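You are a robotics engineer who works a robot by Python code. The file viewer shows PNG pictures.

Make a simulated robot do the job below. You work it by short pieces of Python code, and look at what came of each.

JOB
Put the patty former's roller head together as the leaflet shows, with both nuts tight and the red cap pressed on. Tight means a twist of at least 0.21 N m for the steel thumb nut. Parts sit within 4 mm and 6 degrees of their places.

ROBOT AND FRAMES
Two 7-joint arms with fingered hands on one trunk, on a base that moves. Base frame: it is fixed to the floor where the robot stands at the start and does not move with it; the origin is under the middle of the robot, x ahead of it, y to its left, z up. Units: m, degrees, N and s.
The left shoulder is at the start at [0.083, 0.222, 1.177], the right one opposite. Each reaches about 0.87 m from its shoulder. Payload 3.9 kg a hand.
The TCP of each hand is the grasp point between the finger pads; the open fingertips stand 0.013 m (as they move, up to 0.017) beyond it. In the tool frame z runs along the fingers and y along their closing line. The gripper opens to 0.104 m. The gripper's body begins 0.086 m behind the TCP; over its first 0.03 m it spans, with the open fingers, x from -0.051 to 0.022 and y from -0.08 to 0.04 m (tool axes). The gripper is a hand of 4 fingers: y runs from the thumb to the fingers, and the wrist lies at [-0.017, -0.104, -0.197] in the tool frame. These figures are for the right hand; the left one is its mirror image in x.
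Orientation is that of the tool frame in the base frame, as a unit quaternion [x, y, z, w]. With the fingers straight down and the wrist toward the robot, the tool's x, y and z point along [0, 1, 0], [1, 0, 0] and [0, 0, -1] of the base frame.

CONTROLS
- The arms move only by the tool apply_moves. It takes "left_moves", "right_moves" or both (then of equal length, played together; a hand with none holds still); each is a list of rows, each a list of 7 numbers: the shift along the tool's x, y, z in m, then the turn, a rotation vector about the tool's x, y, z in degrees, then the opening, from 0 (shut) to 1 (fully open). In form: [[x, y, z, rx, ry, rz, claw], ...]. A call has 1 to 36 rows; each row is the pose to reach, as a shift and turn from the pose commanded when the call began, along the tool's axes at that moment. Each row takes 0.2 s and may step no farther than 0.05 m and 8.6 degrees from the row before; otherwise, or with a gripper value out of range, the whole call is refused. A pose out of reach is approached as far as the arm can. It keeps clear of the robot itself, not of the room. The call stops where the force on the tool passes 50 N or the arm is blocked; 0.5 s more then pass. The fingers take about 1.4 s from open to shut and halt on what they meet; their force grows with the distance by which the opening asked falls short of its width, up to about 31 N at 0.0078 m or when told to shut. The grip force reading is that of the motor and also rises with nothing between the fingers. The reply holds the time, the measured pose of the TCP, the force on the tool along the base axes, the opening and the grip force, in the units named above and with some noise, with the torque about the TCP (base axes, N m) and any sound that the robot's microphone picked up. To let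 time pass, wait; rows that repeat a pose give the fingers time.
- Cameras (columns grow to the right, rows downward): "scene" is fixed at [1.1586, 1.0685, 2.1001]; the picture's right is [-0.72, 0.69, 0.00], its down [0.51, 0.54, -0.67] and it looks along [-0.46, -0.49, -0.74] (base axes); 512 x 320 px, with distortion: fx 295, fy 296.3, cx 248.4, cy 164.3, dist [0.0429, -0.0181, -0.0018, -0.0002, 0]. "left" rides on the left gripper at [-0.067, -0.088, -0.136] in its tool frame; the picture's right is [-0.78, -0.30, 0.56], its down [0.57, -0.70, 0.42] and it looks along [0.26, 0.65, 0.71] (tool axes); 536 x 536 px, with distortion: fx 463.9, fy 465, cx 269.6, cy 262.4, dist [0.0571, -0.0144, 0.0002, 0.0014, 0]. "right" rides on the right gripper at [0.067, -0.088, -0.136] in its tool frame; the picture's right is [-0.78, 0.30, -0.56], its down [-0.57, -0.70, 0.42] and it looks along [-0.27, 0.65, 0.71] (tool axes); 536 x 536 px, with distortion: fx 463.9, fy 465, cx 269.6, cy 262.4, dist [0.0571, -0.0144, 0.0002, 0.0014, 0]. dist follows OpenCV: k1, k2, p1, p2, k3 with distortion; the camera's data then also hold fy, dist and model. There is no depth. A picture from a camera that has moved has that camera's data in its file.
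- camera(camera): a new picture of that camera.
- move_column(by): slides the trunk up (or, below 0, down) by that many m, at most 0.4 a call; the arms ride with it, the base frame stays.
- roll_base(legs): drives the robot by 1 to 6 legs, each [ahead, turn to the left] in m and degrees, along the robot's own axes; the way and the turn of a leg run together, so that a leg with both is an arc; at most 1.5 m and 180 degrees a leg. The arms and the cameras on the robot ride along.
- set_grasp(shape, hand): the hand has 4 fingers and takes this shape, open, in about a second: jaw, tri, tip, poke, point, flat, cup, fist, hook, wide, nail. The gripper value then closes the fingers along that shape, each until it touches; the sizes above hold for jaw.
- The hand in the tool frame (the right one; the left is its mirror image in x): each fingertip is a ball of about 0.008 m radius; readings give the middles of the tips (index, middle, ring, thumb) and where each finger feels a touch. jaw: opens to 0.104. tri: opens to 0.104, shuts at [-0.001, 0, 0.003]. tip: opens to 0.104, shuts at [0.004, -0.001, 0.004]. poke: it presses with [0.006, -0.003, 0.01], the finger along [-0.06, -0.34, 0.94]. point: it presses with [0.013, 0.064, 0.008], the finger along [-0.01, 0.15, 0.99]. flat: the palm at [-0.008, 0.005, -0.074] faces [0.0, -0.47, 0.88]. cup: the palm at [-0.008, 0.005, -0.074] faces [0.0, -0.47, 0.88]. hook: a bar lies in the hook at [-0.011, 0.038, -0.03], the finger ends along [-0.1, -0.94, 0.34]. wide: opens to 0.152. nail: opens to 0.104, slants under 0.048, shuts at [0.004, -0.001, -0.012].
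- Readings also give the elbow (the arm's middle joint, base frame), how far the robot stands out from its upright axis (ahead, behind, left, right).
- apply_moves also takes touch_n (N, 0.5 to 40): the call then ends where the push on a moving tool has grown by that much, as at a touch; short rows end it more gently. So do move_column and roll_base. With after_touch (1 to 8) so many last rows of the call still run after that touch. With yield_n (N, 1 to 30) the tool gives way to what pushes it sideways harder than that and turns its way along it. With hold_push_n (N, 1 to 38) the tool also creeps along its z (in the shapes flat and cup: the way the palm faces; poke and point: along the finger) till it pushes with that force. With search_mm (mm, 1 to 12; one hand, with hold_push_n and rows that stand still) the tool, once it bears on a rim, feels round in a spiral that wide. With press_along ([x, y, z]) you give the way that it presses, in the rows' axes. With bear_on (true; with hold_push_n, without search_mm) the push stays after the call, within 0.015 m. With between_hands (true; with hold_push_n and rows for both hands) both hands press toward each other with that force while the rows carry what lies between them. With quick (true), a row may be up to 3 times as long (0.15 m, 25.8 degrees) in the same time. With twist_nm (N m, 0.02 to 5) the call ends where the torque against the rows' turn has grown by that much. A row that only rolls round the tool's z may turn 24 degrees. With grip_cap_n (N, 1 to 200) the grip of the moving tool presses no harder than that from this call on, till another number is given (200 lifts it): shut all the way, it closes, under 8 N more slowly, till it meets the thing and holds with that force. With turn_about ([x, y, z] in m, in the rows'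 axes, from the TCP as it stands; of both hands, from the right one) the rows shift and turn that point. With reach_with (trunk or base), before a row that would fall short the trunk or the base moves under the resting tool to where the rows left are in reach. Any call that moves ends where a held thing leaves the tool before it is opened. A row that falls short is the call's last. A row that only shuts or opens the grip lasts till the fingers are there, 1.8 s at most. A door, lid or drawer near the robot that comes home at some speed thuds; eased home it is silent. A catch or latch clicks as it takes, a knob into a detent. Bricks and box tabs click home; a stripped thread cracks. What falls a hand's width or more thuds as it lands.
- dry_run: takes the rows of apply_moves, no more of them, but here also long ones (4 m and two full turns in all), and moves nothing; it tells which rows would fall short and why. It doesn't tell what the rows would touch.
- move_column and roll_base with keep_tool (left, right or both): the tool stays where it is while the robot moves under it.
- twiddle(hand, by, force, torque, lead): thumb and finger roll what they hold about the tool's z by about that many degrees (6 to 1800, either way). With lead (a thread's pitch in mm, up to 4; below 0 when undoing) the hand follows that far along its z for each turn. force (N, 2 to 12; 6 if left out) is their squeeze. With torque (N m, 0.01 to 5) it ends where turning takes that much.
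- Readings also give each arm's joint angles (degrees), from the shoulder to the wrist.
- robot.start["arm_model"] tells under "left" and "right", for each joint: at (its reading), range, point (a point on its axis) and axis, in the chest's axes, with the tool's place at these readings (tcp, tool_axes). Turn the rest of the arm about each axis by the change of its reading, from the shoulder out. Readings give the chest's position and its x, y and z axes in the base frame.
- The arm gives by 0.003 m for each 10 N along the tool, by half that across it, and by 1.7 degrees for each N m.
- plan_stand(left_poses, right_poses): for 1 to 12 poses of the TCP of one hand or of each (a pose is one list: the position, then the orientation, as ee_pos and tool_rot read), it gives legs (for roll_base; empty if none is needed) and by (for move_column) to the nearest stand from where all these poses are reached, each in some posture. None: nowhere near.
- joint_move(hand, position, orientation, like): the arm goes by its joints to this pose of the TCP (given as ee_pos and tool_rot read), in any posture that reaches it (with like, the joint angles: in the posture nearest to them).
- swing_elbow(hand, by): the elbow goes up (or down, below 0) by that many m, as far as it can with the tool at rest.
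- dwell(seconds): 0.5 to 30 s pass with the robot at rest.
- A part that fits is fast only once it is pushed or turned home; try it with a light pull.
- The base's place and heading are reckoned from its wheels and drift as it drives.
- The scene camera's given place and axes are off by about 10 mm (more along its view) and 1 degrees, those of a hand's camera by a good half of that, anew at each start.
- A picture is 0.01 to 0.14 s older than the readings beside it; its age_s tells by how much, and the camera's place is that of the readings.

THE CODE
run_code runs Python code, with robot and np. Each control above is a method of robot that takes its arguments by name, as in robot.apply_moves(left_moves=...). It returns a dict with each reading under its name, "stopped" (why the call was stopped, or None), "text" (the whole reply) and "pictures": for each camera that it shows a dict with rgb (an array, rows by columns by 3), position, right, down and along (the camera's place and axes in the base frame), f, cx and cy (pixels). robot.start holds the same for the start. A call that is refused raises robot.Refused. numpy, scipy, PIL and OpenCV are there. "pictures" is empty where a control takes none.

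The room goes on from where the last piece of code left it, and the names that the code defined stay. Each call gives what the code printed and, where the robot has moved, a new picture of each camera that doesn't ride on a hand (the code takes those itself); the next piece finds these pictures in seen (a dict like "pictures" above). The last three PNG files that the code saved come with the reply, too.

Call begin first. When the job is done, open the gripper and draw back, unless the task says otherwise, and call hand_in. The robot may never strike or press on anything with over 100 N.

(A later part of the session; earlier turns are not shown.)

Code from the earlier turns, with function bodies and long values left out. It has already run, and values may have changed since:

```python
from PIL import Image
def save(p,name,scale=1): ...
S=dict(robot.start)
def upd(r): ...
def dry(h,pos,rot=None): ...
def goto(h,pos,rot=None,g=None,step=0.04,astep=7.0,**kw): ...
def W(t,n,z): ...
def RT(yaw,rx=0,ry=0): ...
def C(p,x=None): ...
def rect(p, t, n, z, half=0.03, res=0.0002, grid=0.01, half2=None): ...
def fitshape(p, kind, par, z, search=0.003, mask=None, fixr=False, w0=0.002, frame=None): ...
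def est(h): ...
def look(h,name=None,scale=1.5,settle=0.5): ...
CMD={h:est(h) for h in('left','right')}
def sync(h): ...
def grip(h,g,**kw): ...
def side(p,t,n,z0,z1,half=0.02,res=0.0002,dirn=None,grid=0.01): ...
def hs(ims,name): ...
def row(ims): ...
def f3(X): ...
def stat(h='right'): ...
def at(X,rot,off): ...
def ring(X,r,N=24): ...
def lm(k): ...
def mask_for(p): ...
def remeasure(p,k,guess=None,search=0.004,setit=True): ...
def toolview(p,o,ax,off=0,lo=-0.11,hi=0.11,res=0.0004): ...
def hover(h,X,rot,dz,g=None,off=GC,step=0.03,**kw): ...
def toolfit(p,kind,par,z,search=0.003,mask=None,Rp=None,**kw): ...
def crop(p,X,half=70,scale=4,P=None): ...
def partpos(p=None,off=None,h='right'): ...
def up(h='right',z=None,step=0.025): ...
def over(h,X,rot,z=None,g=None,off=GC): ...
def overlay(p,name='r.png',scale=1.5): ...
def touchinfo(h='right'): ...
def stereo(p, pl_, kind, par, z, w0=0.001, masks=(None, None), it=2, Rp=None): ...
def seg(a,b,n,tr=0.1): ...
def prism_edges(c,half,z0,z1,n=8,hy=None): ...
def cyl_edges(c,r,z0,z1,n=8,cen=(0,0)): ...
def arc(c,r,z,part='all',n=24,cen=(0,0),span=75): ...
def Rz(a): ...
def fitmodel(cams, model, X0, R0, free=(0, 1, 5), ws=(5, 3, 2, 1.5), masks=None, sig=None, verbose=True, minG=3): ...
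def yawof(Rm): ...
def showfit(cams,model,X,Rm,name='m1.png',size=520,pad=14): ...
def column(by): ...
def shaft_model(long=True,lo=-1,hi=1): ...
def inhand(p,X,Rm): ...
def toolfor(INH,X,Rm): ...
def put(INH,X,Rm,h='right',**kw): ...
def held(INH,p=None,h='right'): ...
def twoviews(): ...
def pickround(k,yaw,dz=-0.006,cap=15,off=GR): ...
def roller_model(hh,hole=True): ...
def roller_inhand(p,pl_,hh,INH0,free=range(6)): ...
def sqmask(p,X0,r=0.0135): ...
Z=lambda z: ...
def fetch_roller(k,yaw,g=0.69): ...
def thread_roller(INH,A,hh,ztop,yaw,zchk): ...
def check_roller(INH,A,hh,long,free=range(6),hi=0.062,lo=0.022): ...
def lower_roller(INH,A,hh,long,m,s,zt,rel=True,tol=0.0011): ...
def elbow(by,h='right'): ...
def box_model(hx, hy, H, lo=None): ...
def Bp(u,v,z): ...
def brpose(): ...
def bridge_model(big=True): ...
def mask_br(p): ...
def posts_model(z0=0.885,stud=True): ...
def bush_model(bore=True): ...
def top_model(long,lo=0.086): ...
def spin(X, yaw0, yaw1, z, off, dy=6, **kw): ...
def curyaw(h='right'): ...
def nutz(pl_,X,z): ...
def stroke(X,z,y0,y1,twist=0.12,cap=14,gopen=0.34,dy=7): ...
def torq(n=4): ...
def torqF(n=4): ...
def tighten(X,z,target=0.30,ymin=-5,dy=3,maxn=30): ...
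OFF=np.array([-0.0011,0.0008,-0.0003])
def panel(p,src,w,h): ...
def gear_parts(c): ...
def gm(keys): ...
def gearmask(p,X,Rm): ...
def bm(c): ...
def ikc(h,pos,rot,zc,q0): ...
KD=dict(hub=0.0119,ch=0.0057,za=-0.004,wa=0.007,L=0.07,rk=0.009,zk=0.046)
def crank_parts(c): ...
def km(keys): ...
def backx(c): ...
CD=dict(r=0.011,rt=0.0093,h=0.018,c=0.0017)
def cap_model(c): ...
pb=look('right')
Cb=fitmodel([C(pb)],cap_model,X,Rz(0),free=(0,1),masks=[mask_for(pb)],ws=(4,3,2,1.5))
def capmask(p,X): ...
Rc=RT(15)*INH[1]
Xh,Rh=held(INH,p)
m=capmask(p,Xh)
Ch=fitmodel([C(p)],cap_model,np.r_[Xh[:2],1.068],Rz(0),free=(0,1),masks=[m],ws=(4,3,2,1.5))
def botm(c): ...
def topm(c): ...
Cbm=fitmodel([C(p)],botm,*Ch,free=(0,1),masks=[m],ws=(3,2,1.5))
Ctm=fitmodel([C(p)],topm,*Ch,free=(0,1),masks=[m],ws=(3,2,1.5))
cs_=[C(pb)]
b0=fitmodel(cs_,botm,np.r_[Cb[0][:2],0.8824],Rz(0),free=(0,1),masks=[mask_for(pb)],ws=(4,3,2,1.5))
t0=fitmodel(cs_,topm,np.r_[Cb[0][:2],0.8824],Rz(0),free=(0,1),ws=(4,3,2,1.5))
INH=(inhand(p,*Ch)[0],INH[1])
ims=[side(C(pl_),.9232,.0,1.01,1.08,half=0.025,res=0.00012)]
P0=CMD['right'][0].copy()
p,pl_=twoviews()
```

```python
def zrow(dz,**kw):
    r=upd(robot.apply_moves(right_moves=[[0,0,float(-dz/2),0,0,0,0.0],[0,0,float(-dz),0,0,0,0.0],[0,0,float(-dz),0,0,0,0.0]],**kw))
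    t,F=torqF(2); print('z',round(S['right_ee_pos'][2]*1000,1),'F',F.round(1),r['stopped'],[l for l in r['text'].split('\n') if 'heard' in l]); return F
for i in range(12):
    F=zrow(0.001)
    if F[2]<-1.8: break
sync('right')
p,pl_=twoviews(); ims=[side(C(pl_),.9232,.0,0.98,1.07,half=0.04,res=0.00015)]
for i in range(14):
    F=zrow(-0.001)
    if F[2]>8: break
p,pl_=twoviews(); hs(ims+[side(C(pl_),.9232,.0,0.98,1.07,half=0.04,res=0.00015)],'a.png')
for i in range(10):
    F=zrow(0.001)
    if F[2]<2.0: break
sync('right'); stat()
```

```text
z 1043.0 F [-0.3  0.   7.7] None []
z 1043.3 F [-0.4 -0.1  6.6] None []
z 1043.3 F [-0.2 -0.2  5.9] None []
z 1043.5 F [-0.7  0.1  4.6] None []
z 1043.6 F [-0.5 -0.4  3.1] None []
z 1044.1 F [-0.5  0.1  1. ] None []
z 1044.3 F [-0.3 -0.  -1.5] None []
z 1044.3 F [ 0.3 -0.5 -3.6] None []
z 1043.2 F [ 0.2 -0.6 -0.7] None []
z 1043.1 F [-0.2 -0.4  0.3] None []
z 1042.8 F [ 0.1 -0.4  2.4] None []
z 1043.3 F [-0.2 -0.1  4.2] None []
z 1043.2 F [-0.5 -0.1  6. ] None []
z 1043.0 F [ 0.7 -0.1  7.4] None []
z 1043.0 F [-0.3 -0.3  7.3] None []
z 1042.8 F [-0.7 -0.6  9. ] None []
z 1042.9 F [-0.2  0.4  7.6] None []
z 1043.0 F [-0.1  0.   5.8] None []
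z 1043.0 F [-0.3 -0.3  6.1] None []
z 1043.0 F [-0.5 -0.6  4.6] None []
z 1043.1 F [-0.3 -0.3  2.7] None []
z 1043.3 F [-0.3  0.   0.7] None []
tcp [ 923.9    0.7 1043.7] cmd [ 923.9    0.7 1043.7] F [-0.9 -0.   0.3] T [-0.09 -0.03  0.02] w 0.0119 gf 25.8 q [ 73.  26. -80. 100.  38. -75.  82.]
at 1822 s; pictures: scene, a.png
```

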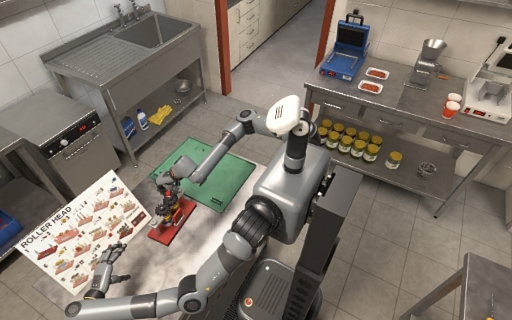

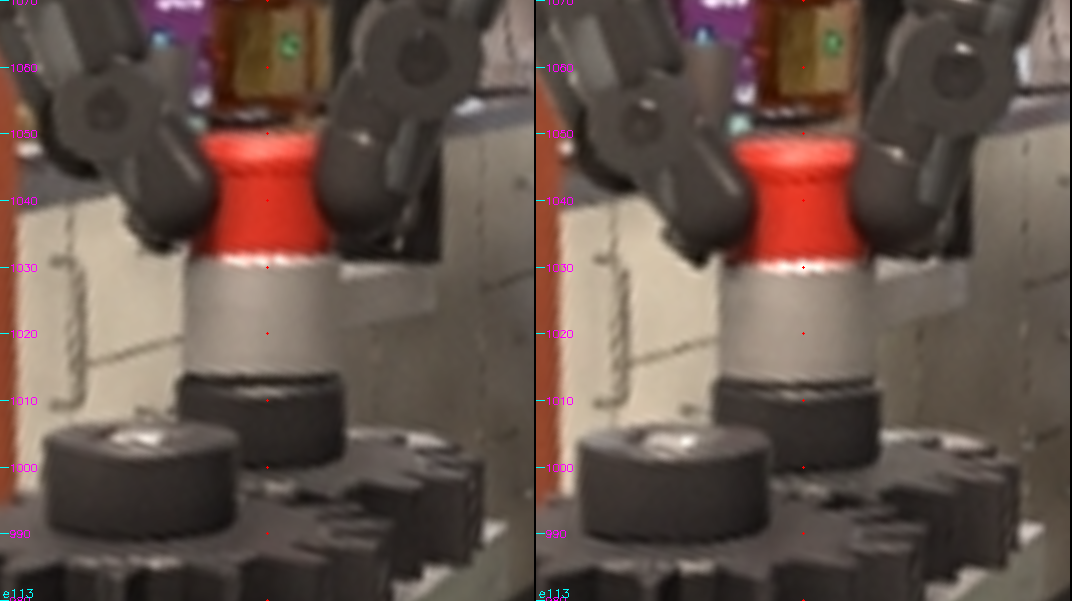

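```python
grip('right',0.34); stat()
up('right',1.085,step=0.008)
up('right',1.13,step=0.02); goto('right',W(0.875,-0.04,1.13),RT(45),step=0.02); Q1=look('right')
goto('right',W(0.89,-0.055,1.14),RT(20),step=0.02); Q2=look('right'); 
goto('right',W(0.86,-0.02,1.13),RT(80),step=0.02); Q3=look('right'); pl_=look('left',settle=0); stat()
cs=[C(Q1),C(Q2),C(Q3)]; ms=[mask_for(q) for q in(Q1,Q2,Q3)]
KD['hub']=0.0119; KD['zk']=0.047
KF=fitmodel(cs,km('ak'),W(0.9225,-0.0005,1.0305),Rz(-86),free=(0,1,2,5),masks=ms,ws=(3,2,1.5))
KA=fitmodel(cs,km('a'),W(0.9225,-0.0005,1.0305),Rz(-86),free=(1,5),masks=ms,ws=(3,2,1.5))
GA=fitmodel(cs,gm('htrs'),W(0.9812,0.006,1.012),Rz(-81.5),free=(0,1,2,5),masks=ms,ws=(3,2,1.5))
GB=fitmodel(cs,gm('t'),W(0.923,0.0,1.012),Rz(-85),free=(0,1,2,5),masks=ms,ws=(3,2,1.5))
hs([Q1['rgb'],Q2['rgb'],Q3['rgb']],'b.png')
hs([rect(cs[0],0.93,0.0,1.026,half=0.11,half2=0.05,res=0.00016,grid=0.01)],'a.png')
```

```text
tcp [ 924.5    1.3 1043.2] cmd [ 924.1    0.9 1043.6] F [ 0.4 -0.   0.6] T [-0.03 -0.    0.  ] w 0.0373 gf 0.1 q [ 73.  26. -80. 100.  38. -75.  82.]
tcp [ 860.3  -20.3 1129.9] cmd [ 860.1  -20.2 1130. ] F [-0.6 -0.9  0.6] T [ 0.02 -0.02 -0.02] w 0.0376 gf 0.1 q [ 75.  42. -62.  97.  92. -60. -12.]
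fit [ 922.7   -2.6 1026.5] tilt(t,n) [0. 0.] yaw -85.7 n 171 inl 0.43
fit [ 922.5   -0.7 1030.5] tilt(t,n) [0. 0.] yaw -85.0 n 80 inl 0.44
fit [ 981.5    6.1 1012.5] tilt(t,n) [0. 0.] yaw -82.0 n 260 inl 0.65
fit [ 922.8   -1.  1012.5] tilt(t,n) [0. 0.] yaw -84.5 n 241 inl 0.59
at 1834 s; pictures: scene, b.png, a.png
```

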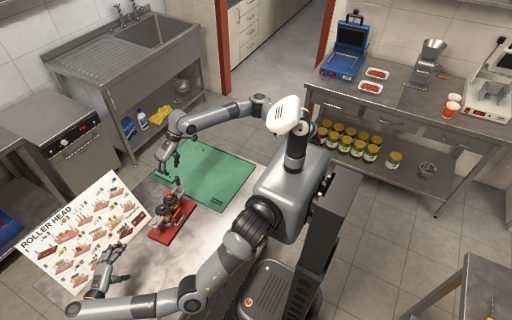

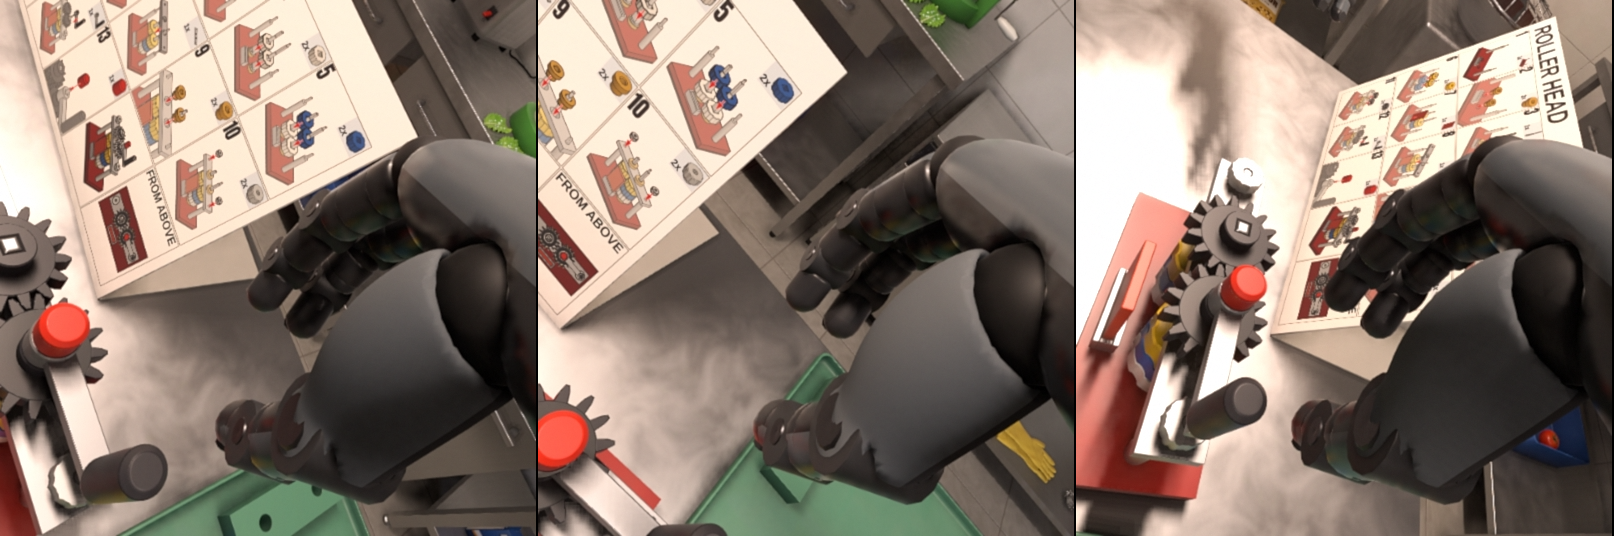

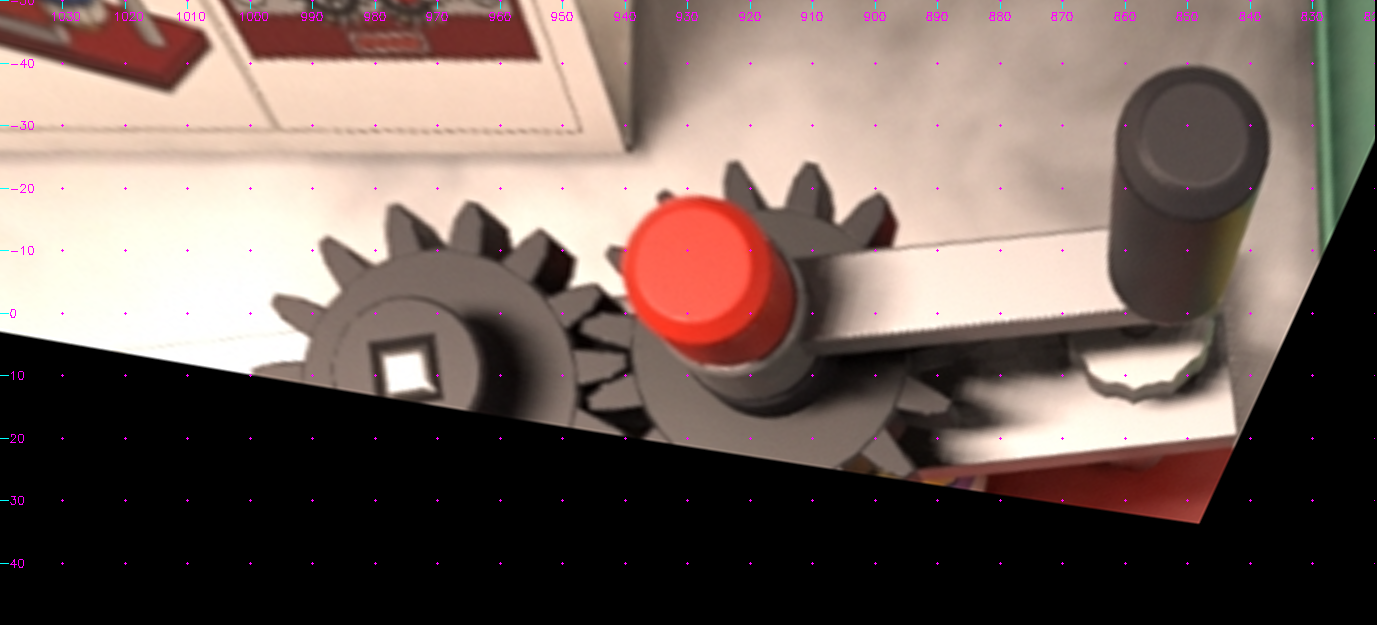

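```python
NX=W(1.0465,0.0137,0); zn=0.9936
goto('right',W(0.96,0.0,1.13),RT(40),step=0.03)
hover('right',NX,RT(32),1.08,off=OFF,step=0.025); stat()
hover('right',NX,RT(32),1.025,off=OFF,step=0.012,touch_n=3); stat()
p=look('right'); r=fitshape(C(p),'c',[1.0465,0.0137,0.0035],0.9938,0.003,mask_for(p)); print(r and (r['par']*1000,r['inl']))
if r and r['inl']>0.6: NX=W(r['par'][0],r['par'][1],0)
r=hover('right',NX,RT(32),zn,off=OFF,step=0.003,touch_n=2.5); stat(); print(touchinfo())
p,pl_=twoviews(); hs([p['rgb'],pl_['rgb']],'a.png')
```

```text
tcp [1045.8   14.9 1080.3] cmd [1046.7   14.9 1079.9] F [0.3 0.9 0.4] T [-0.03  0.02 -0.01] w 0.0376 gf 0.0 q [ 83.   9. -78.  83.  48. -67.  66.]
tcp [1047.2   14.3 1023.1] cmd [1047.1   14.8 1024.2] F [ 0.3 -0.9 -0.1] T [ 0.02 -0.03  0.03] w 0.0376 gf 0.1 q [ 78.   7. -82.  79.  43. -62.  68.]
(array([1046.4223,   12.9838,    3.7819]), np.float64(0.828125))
tcp [1046.3   14.7  993.7] cmd [1046.7   14.4  993.4] F [ 0.5  0.2 -1.3] T [ 0.03 -0.01  0.02] w 0.0376 gf 0.1 q [ 77.   6. -85.  76.  41. -59.  70.]
['right_fingertips: [[0.0092, 0.0246, 0.004], [-0.0111, 0.0266, 0.0028], [-0.0303, -0.0073, -0.0537], [-0.0006, -0.0273, 0.0018]]']
at 1846 s; pictures: scene, a.png
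```

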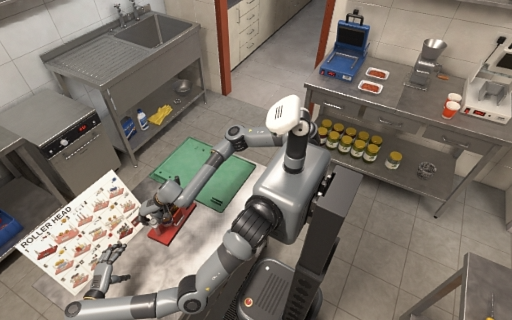

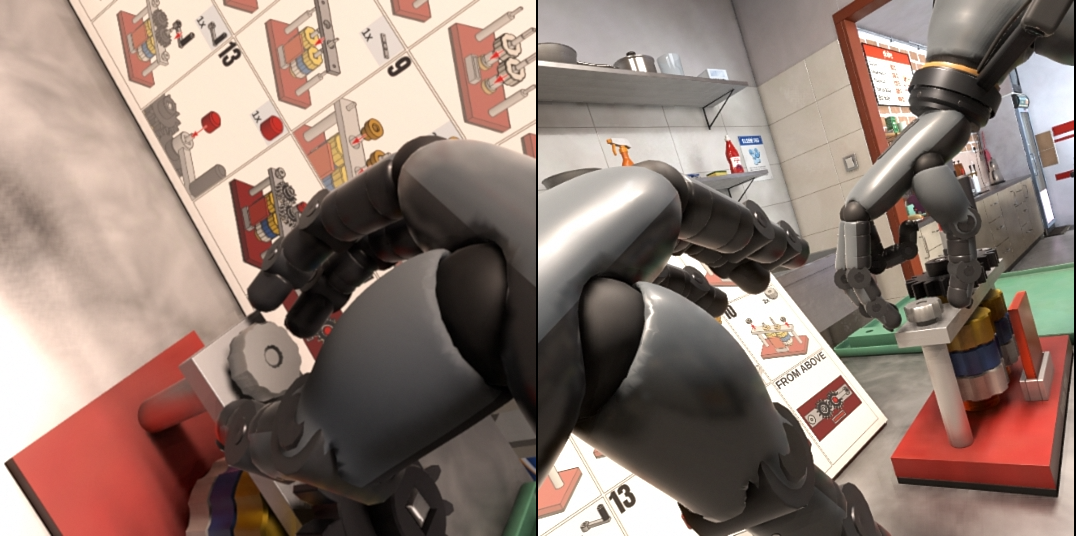

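```python
p0_=p
grip('right',0,grip_cap_n=30); stat()
ok=tighten(NX,zn,target=0.28,ymin=-8,dy=3,maxn=13); print(ok)
t,F=torqF(6); print(t,F)
grip('right',0.36)
y_end=curyaw()
spin(NX,y_end,32,zn,OFF,dy=6); hover('right',NX,RT(32),zn,off=OFF,step=0.003); p=look('right')
hs([rect(C(q),1.0464,0.013,0.9938,half=0.022,res=0.0001,grid=0) for q in(p0_,p)],'a.png')
```

```text
tcp [1046.6   15.1  993.9] cmd [1046.7   14.6  993.6] F [-0.   2.1 -0.6] T [ 0.   -0.02  0.04] w 0.0222 gf 30.1 q [ 77.   6. -85.  76.  41. -59.  70.]
28.9 0.138 net 0.136 F [1.  2.5 0.1] w 0.0174
25.9 0.253 net 0.253 F [0.5 1.7 0.6] w 0.0171
22.9 0.295 net 0.294 F [1.1 1.8 0.9] w 0.0171
True
0.2866666666666667 [0.9933 1.8283 0.6083]
at 1867 s; pictures: scene, a.png
```

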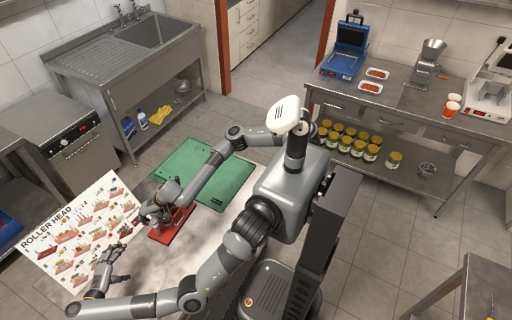

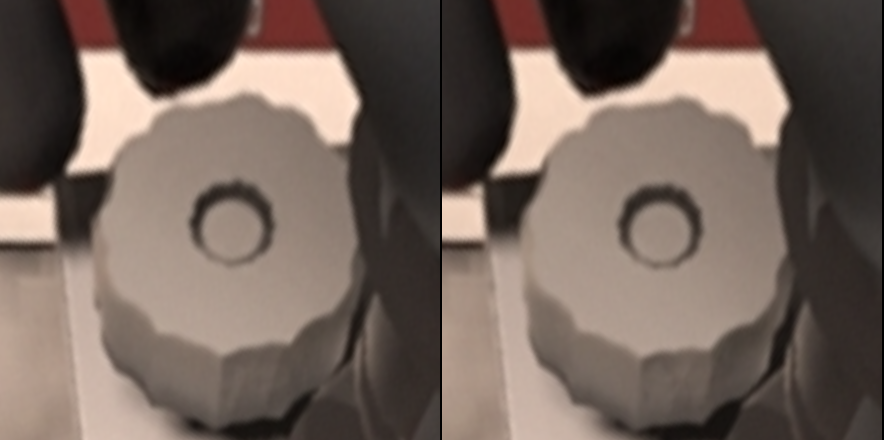

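```python
up('right',1.05,step=0.01); up('right',1.13,step=0.02)
goto('right',W(0.93,0.10,1.13),RT(15),step=0.03); stat()
goto('right',W(0.86,0.115,1.04),RT(10),step=0.025,touch_n=4); stat()
Q1=look('right'); pl_=look('left',settle=0)
save(Q1,'a.png',2); Image.fromarray(crop(pl_,W(0.955,0.01,0.96),half=150,scale=3.4,P=[W(0,0,5)])).save('b.png')
print(f3(C(Q1)['position']))
```

```text
tcp [ 930.1  101.5 1130.4] cmd [ 930.   100.5 1130.1] F [-0.3 -0.9 -0.1] T [-0.   -0.04  0.02] w 0.0378 gf 0.1 q [ 79.  28. -74. 120.  46. -92.  92.]
tcp [ 859.5  114.2 1039.7] cmd [ 859.8  114.8 1039.9] F [ 0.4 -0.5  0.6] T [-0.02 -0.01 -0.01] w 0.0378 gf 0.0 q [ 68.  38. -84. 128.  31. -89.  98.]
[ 910.3  211.  1175.2]
at 1880 s; pictures: scene, a.png, b.png
```

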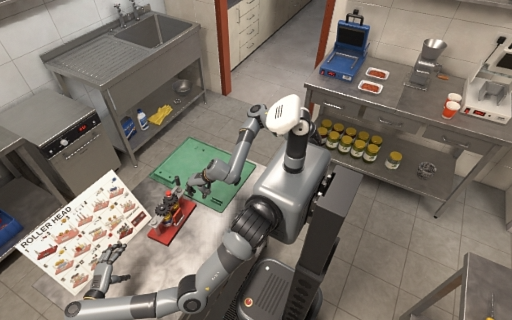

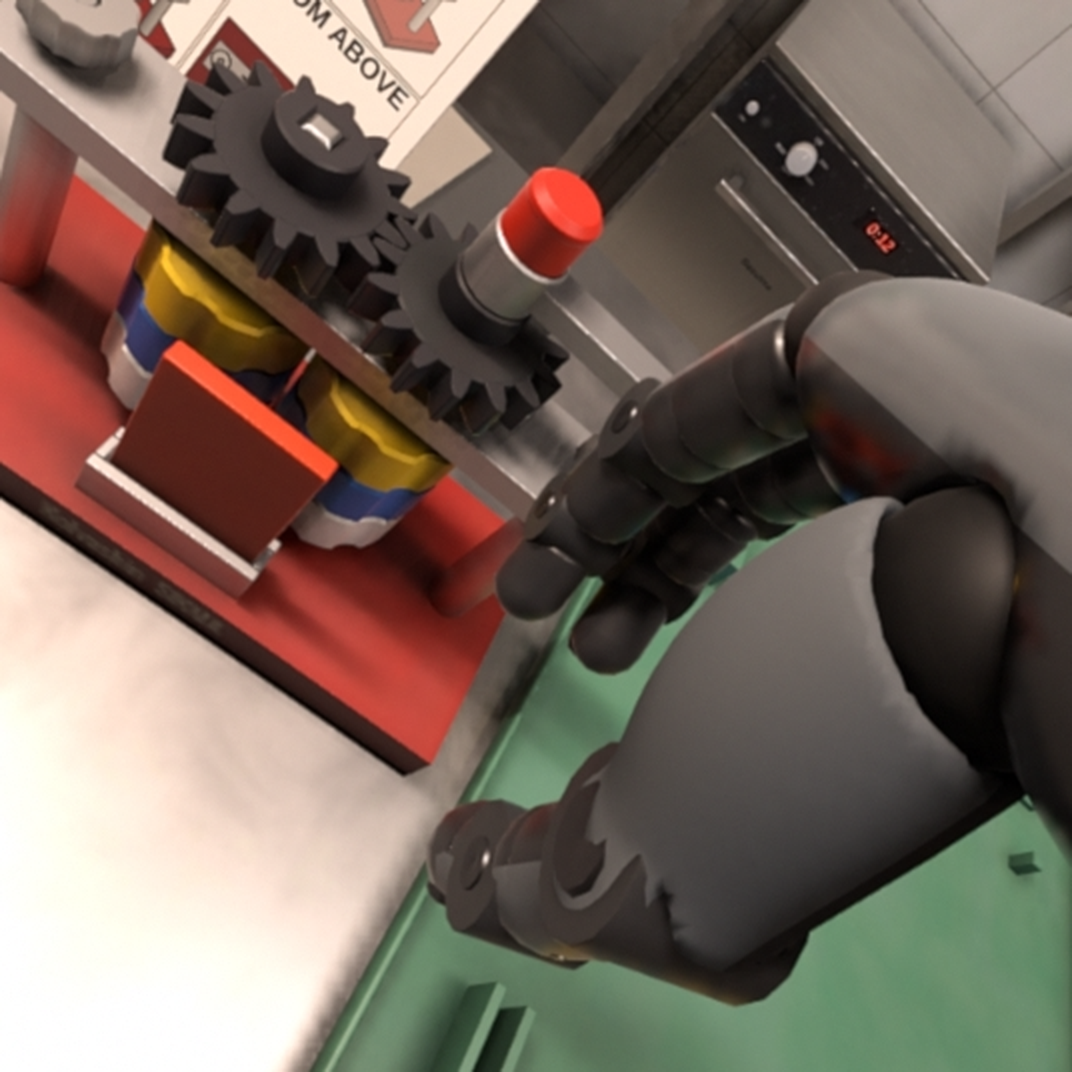

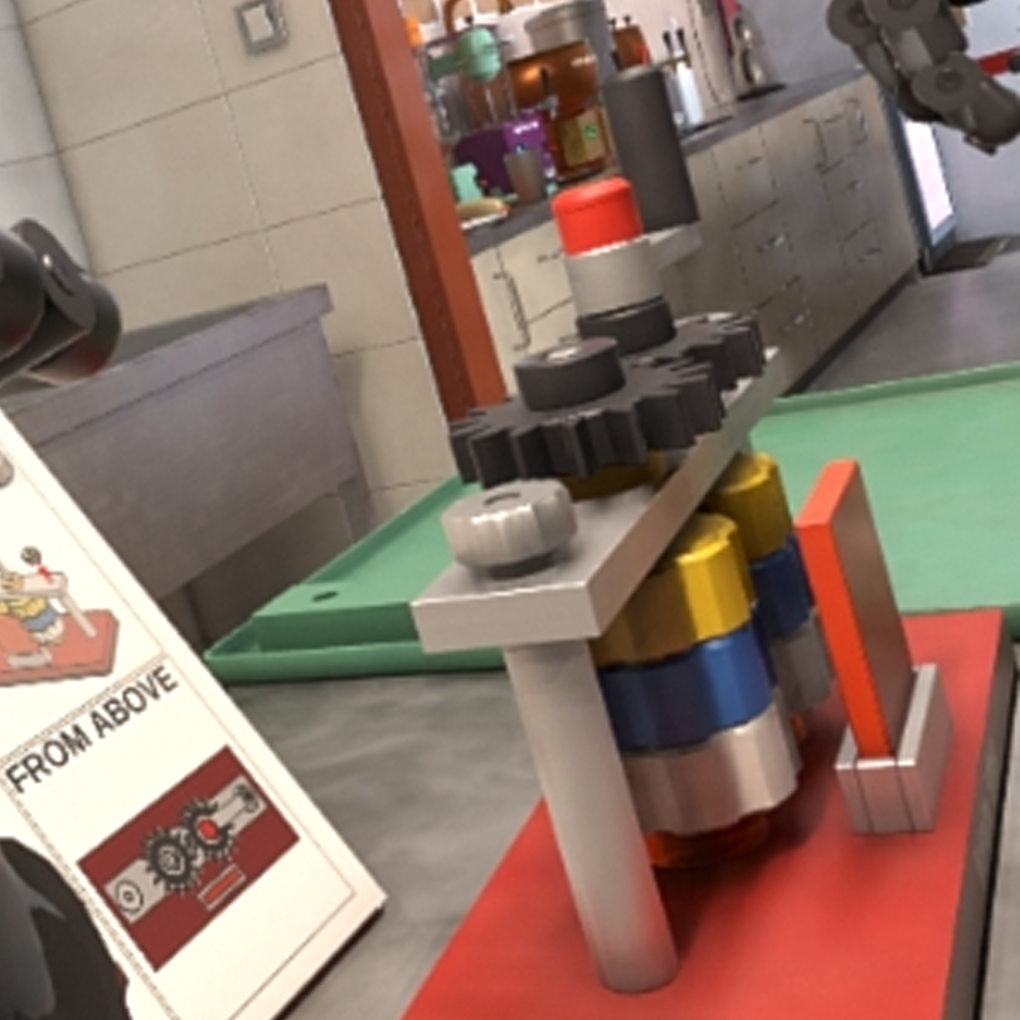

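```python
goto('right',W(0.78,0.12,1.10),RT(20),step=0.03)
goto('right',W(0.64,0.08,1.13),RT(35),step=0.03)
grip('right',1.0); stat()
sync('left'); Pl=CMD['left'][0]+(W(0.02,0.04,0.07)-W(0,0,0))
print(dry('left',Pl,CMD['left'][1]).split('\n')[0])
goto('left',Pl,step=0.02,touch_n=6); stat('left')
upd(robot.dwell(seconds=3))
p,pl_=twoviews()
hs([p['rgb'],pl_['rgb']],'a.png')
hs([side(C(pl_),.9232,.0,0.87,1.09,half=0.08,res=0.0003)],'b.png')
```

```text
tcp [ 639.9   79.  1131.5] cmd [ 639.9   79.5 1130.7] F [-0.3 -0.3  0.1] T [-0.02  0.01  0.02] w 0.1013 gf 0.0 q [ 17.  50. -13. 141.  53. -88.  22.]
every row is in reach
tcp [1257.3  103.7 1093.1] cmd [1257.4  103.  1092.9] F [-0.9  0.6  0.7] T [0.01 0.02 0.01] w 0.096 gf 0.1 q [   7.   47.   35.   71.  123. -104.  -55.]
at 1894 s; pictures: scene, a.png, b.png
```

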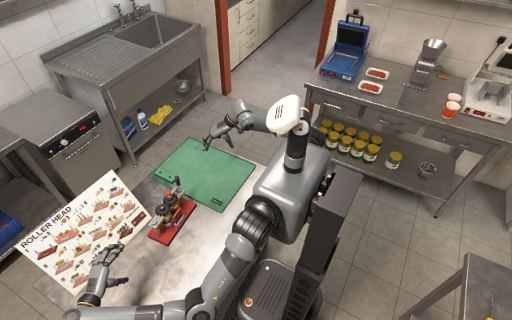

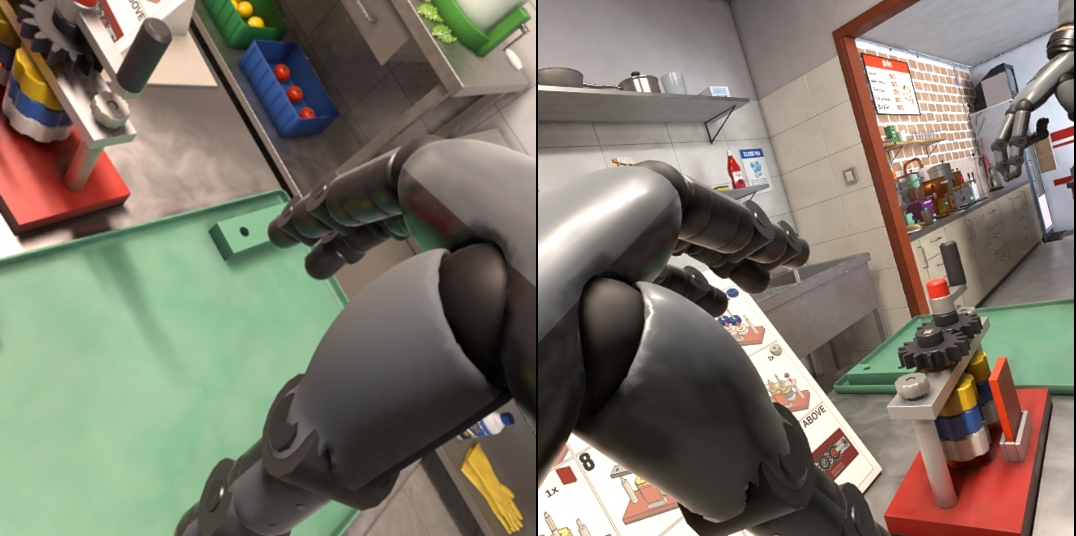

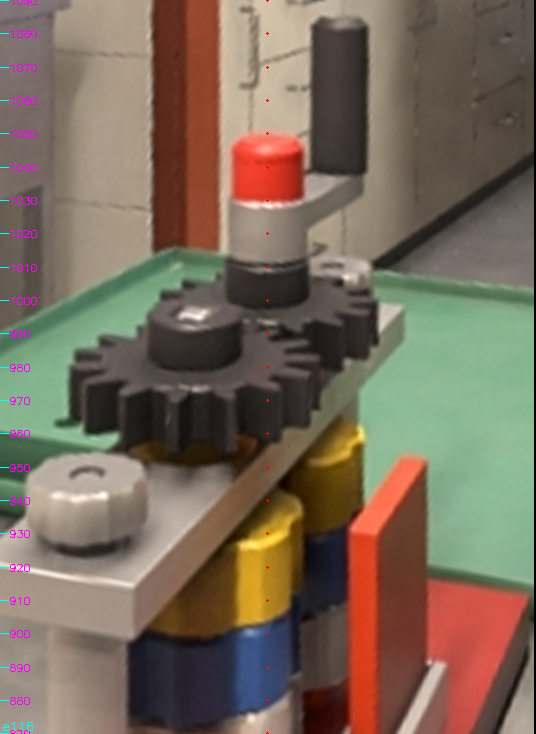

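Request:
hand_in()

```text
Handed in.
```

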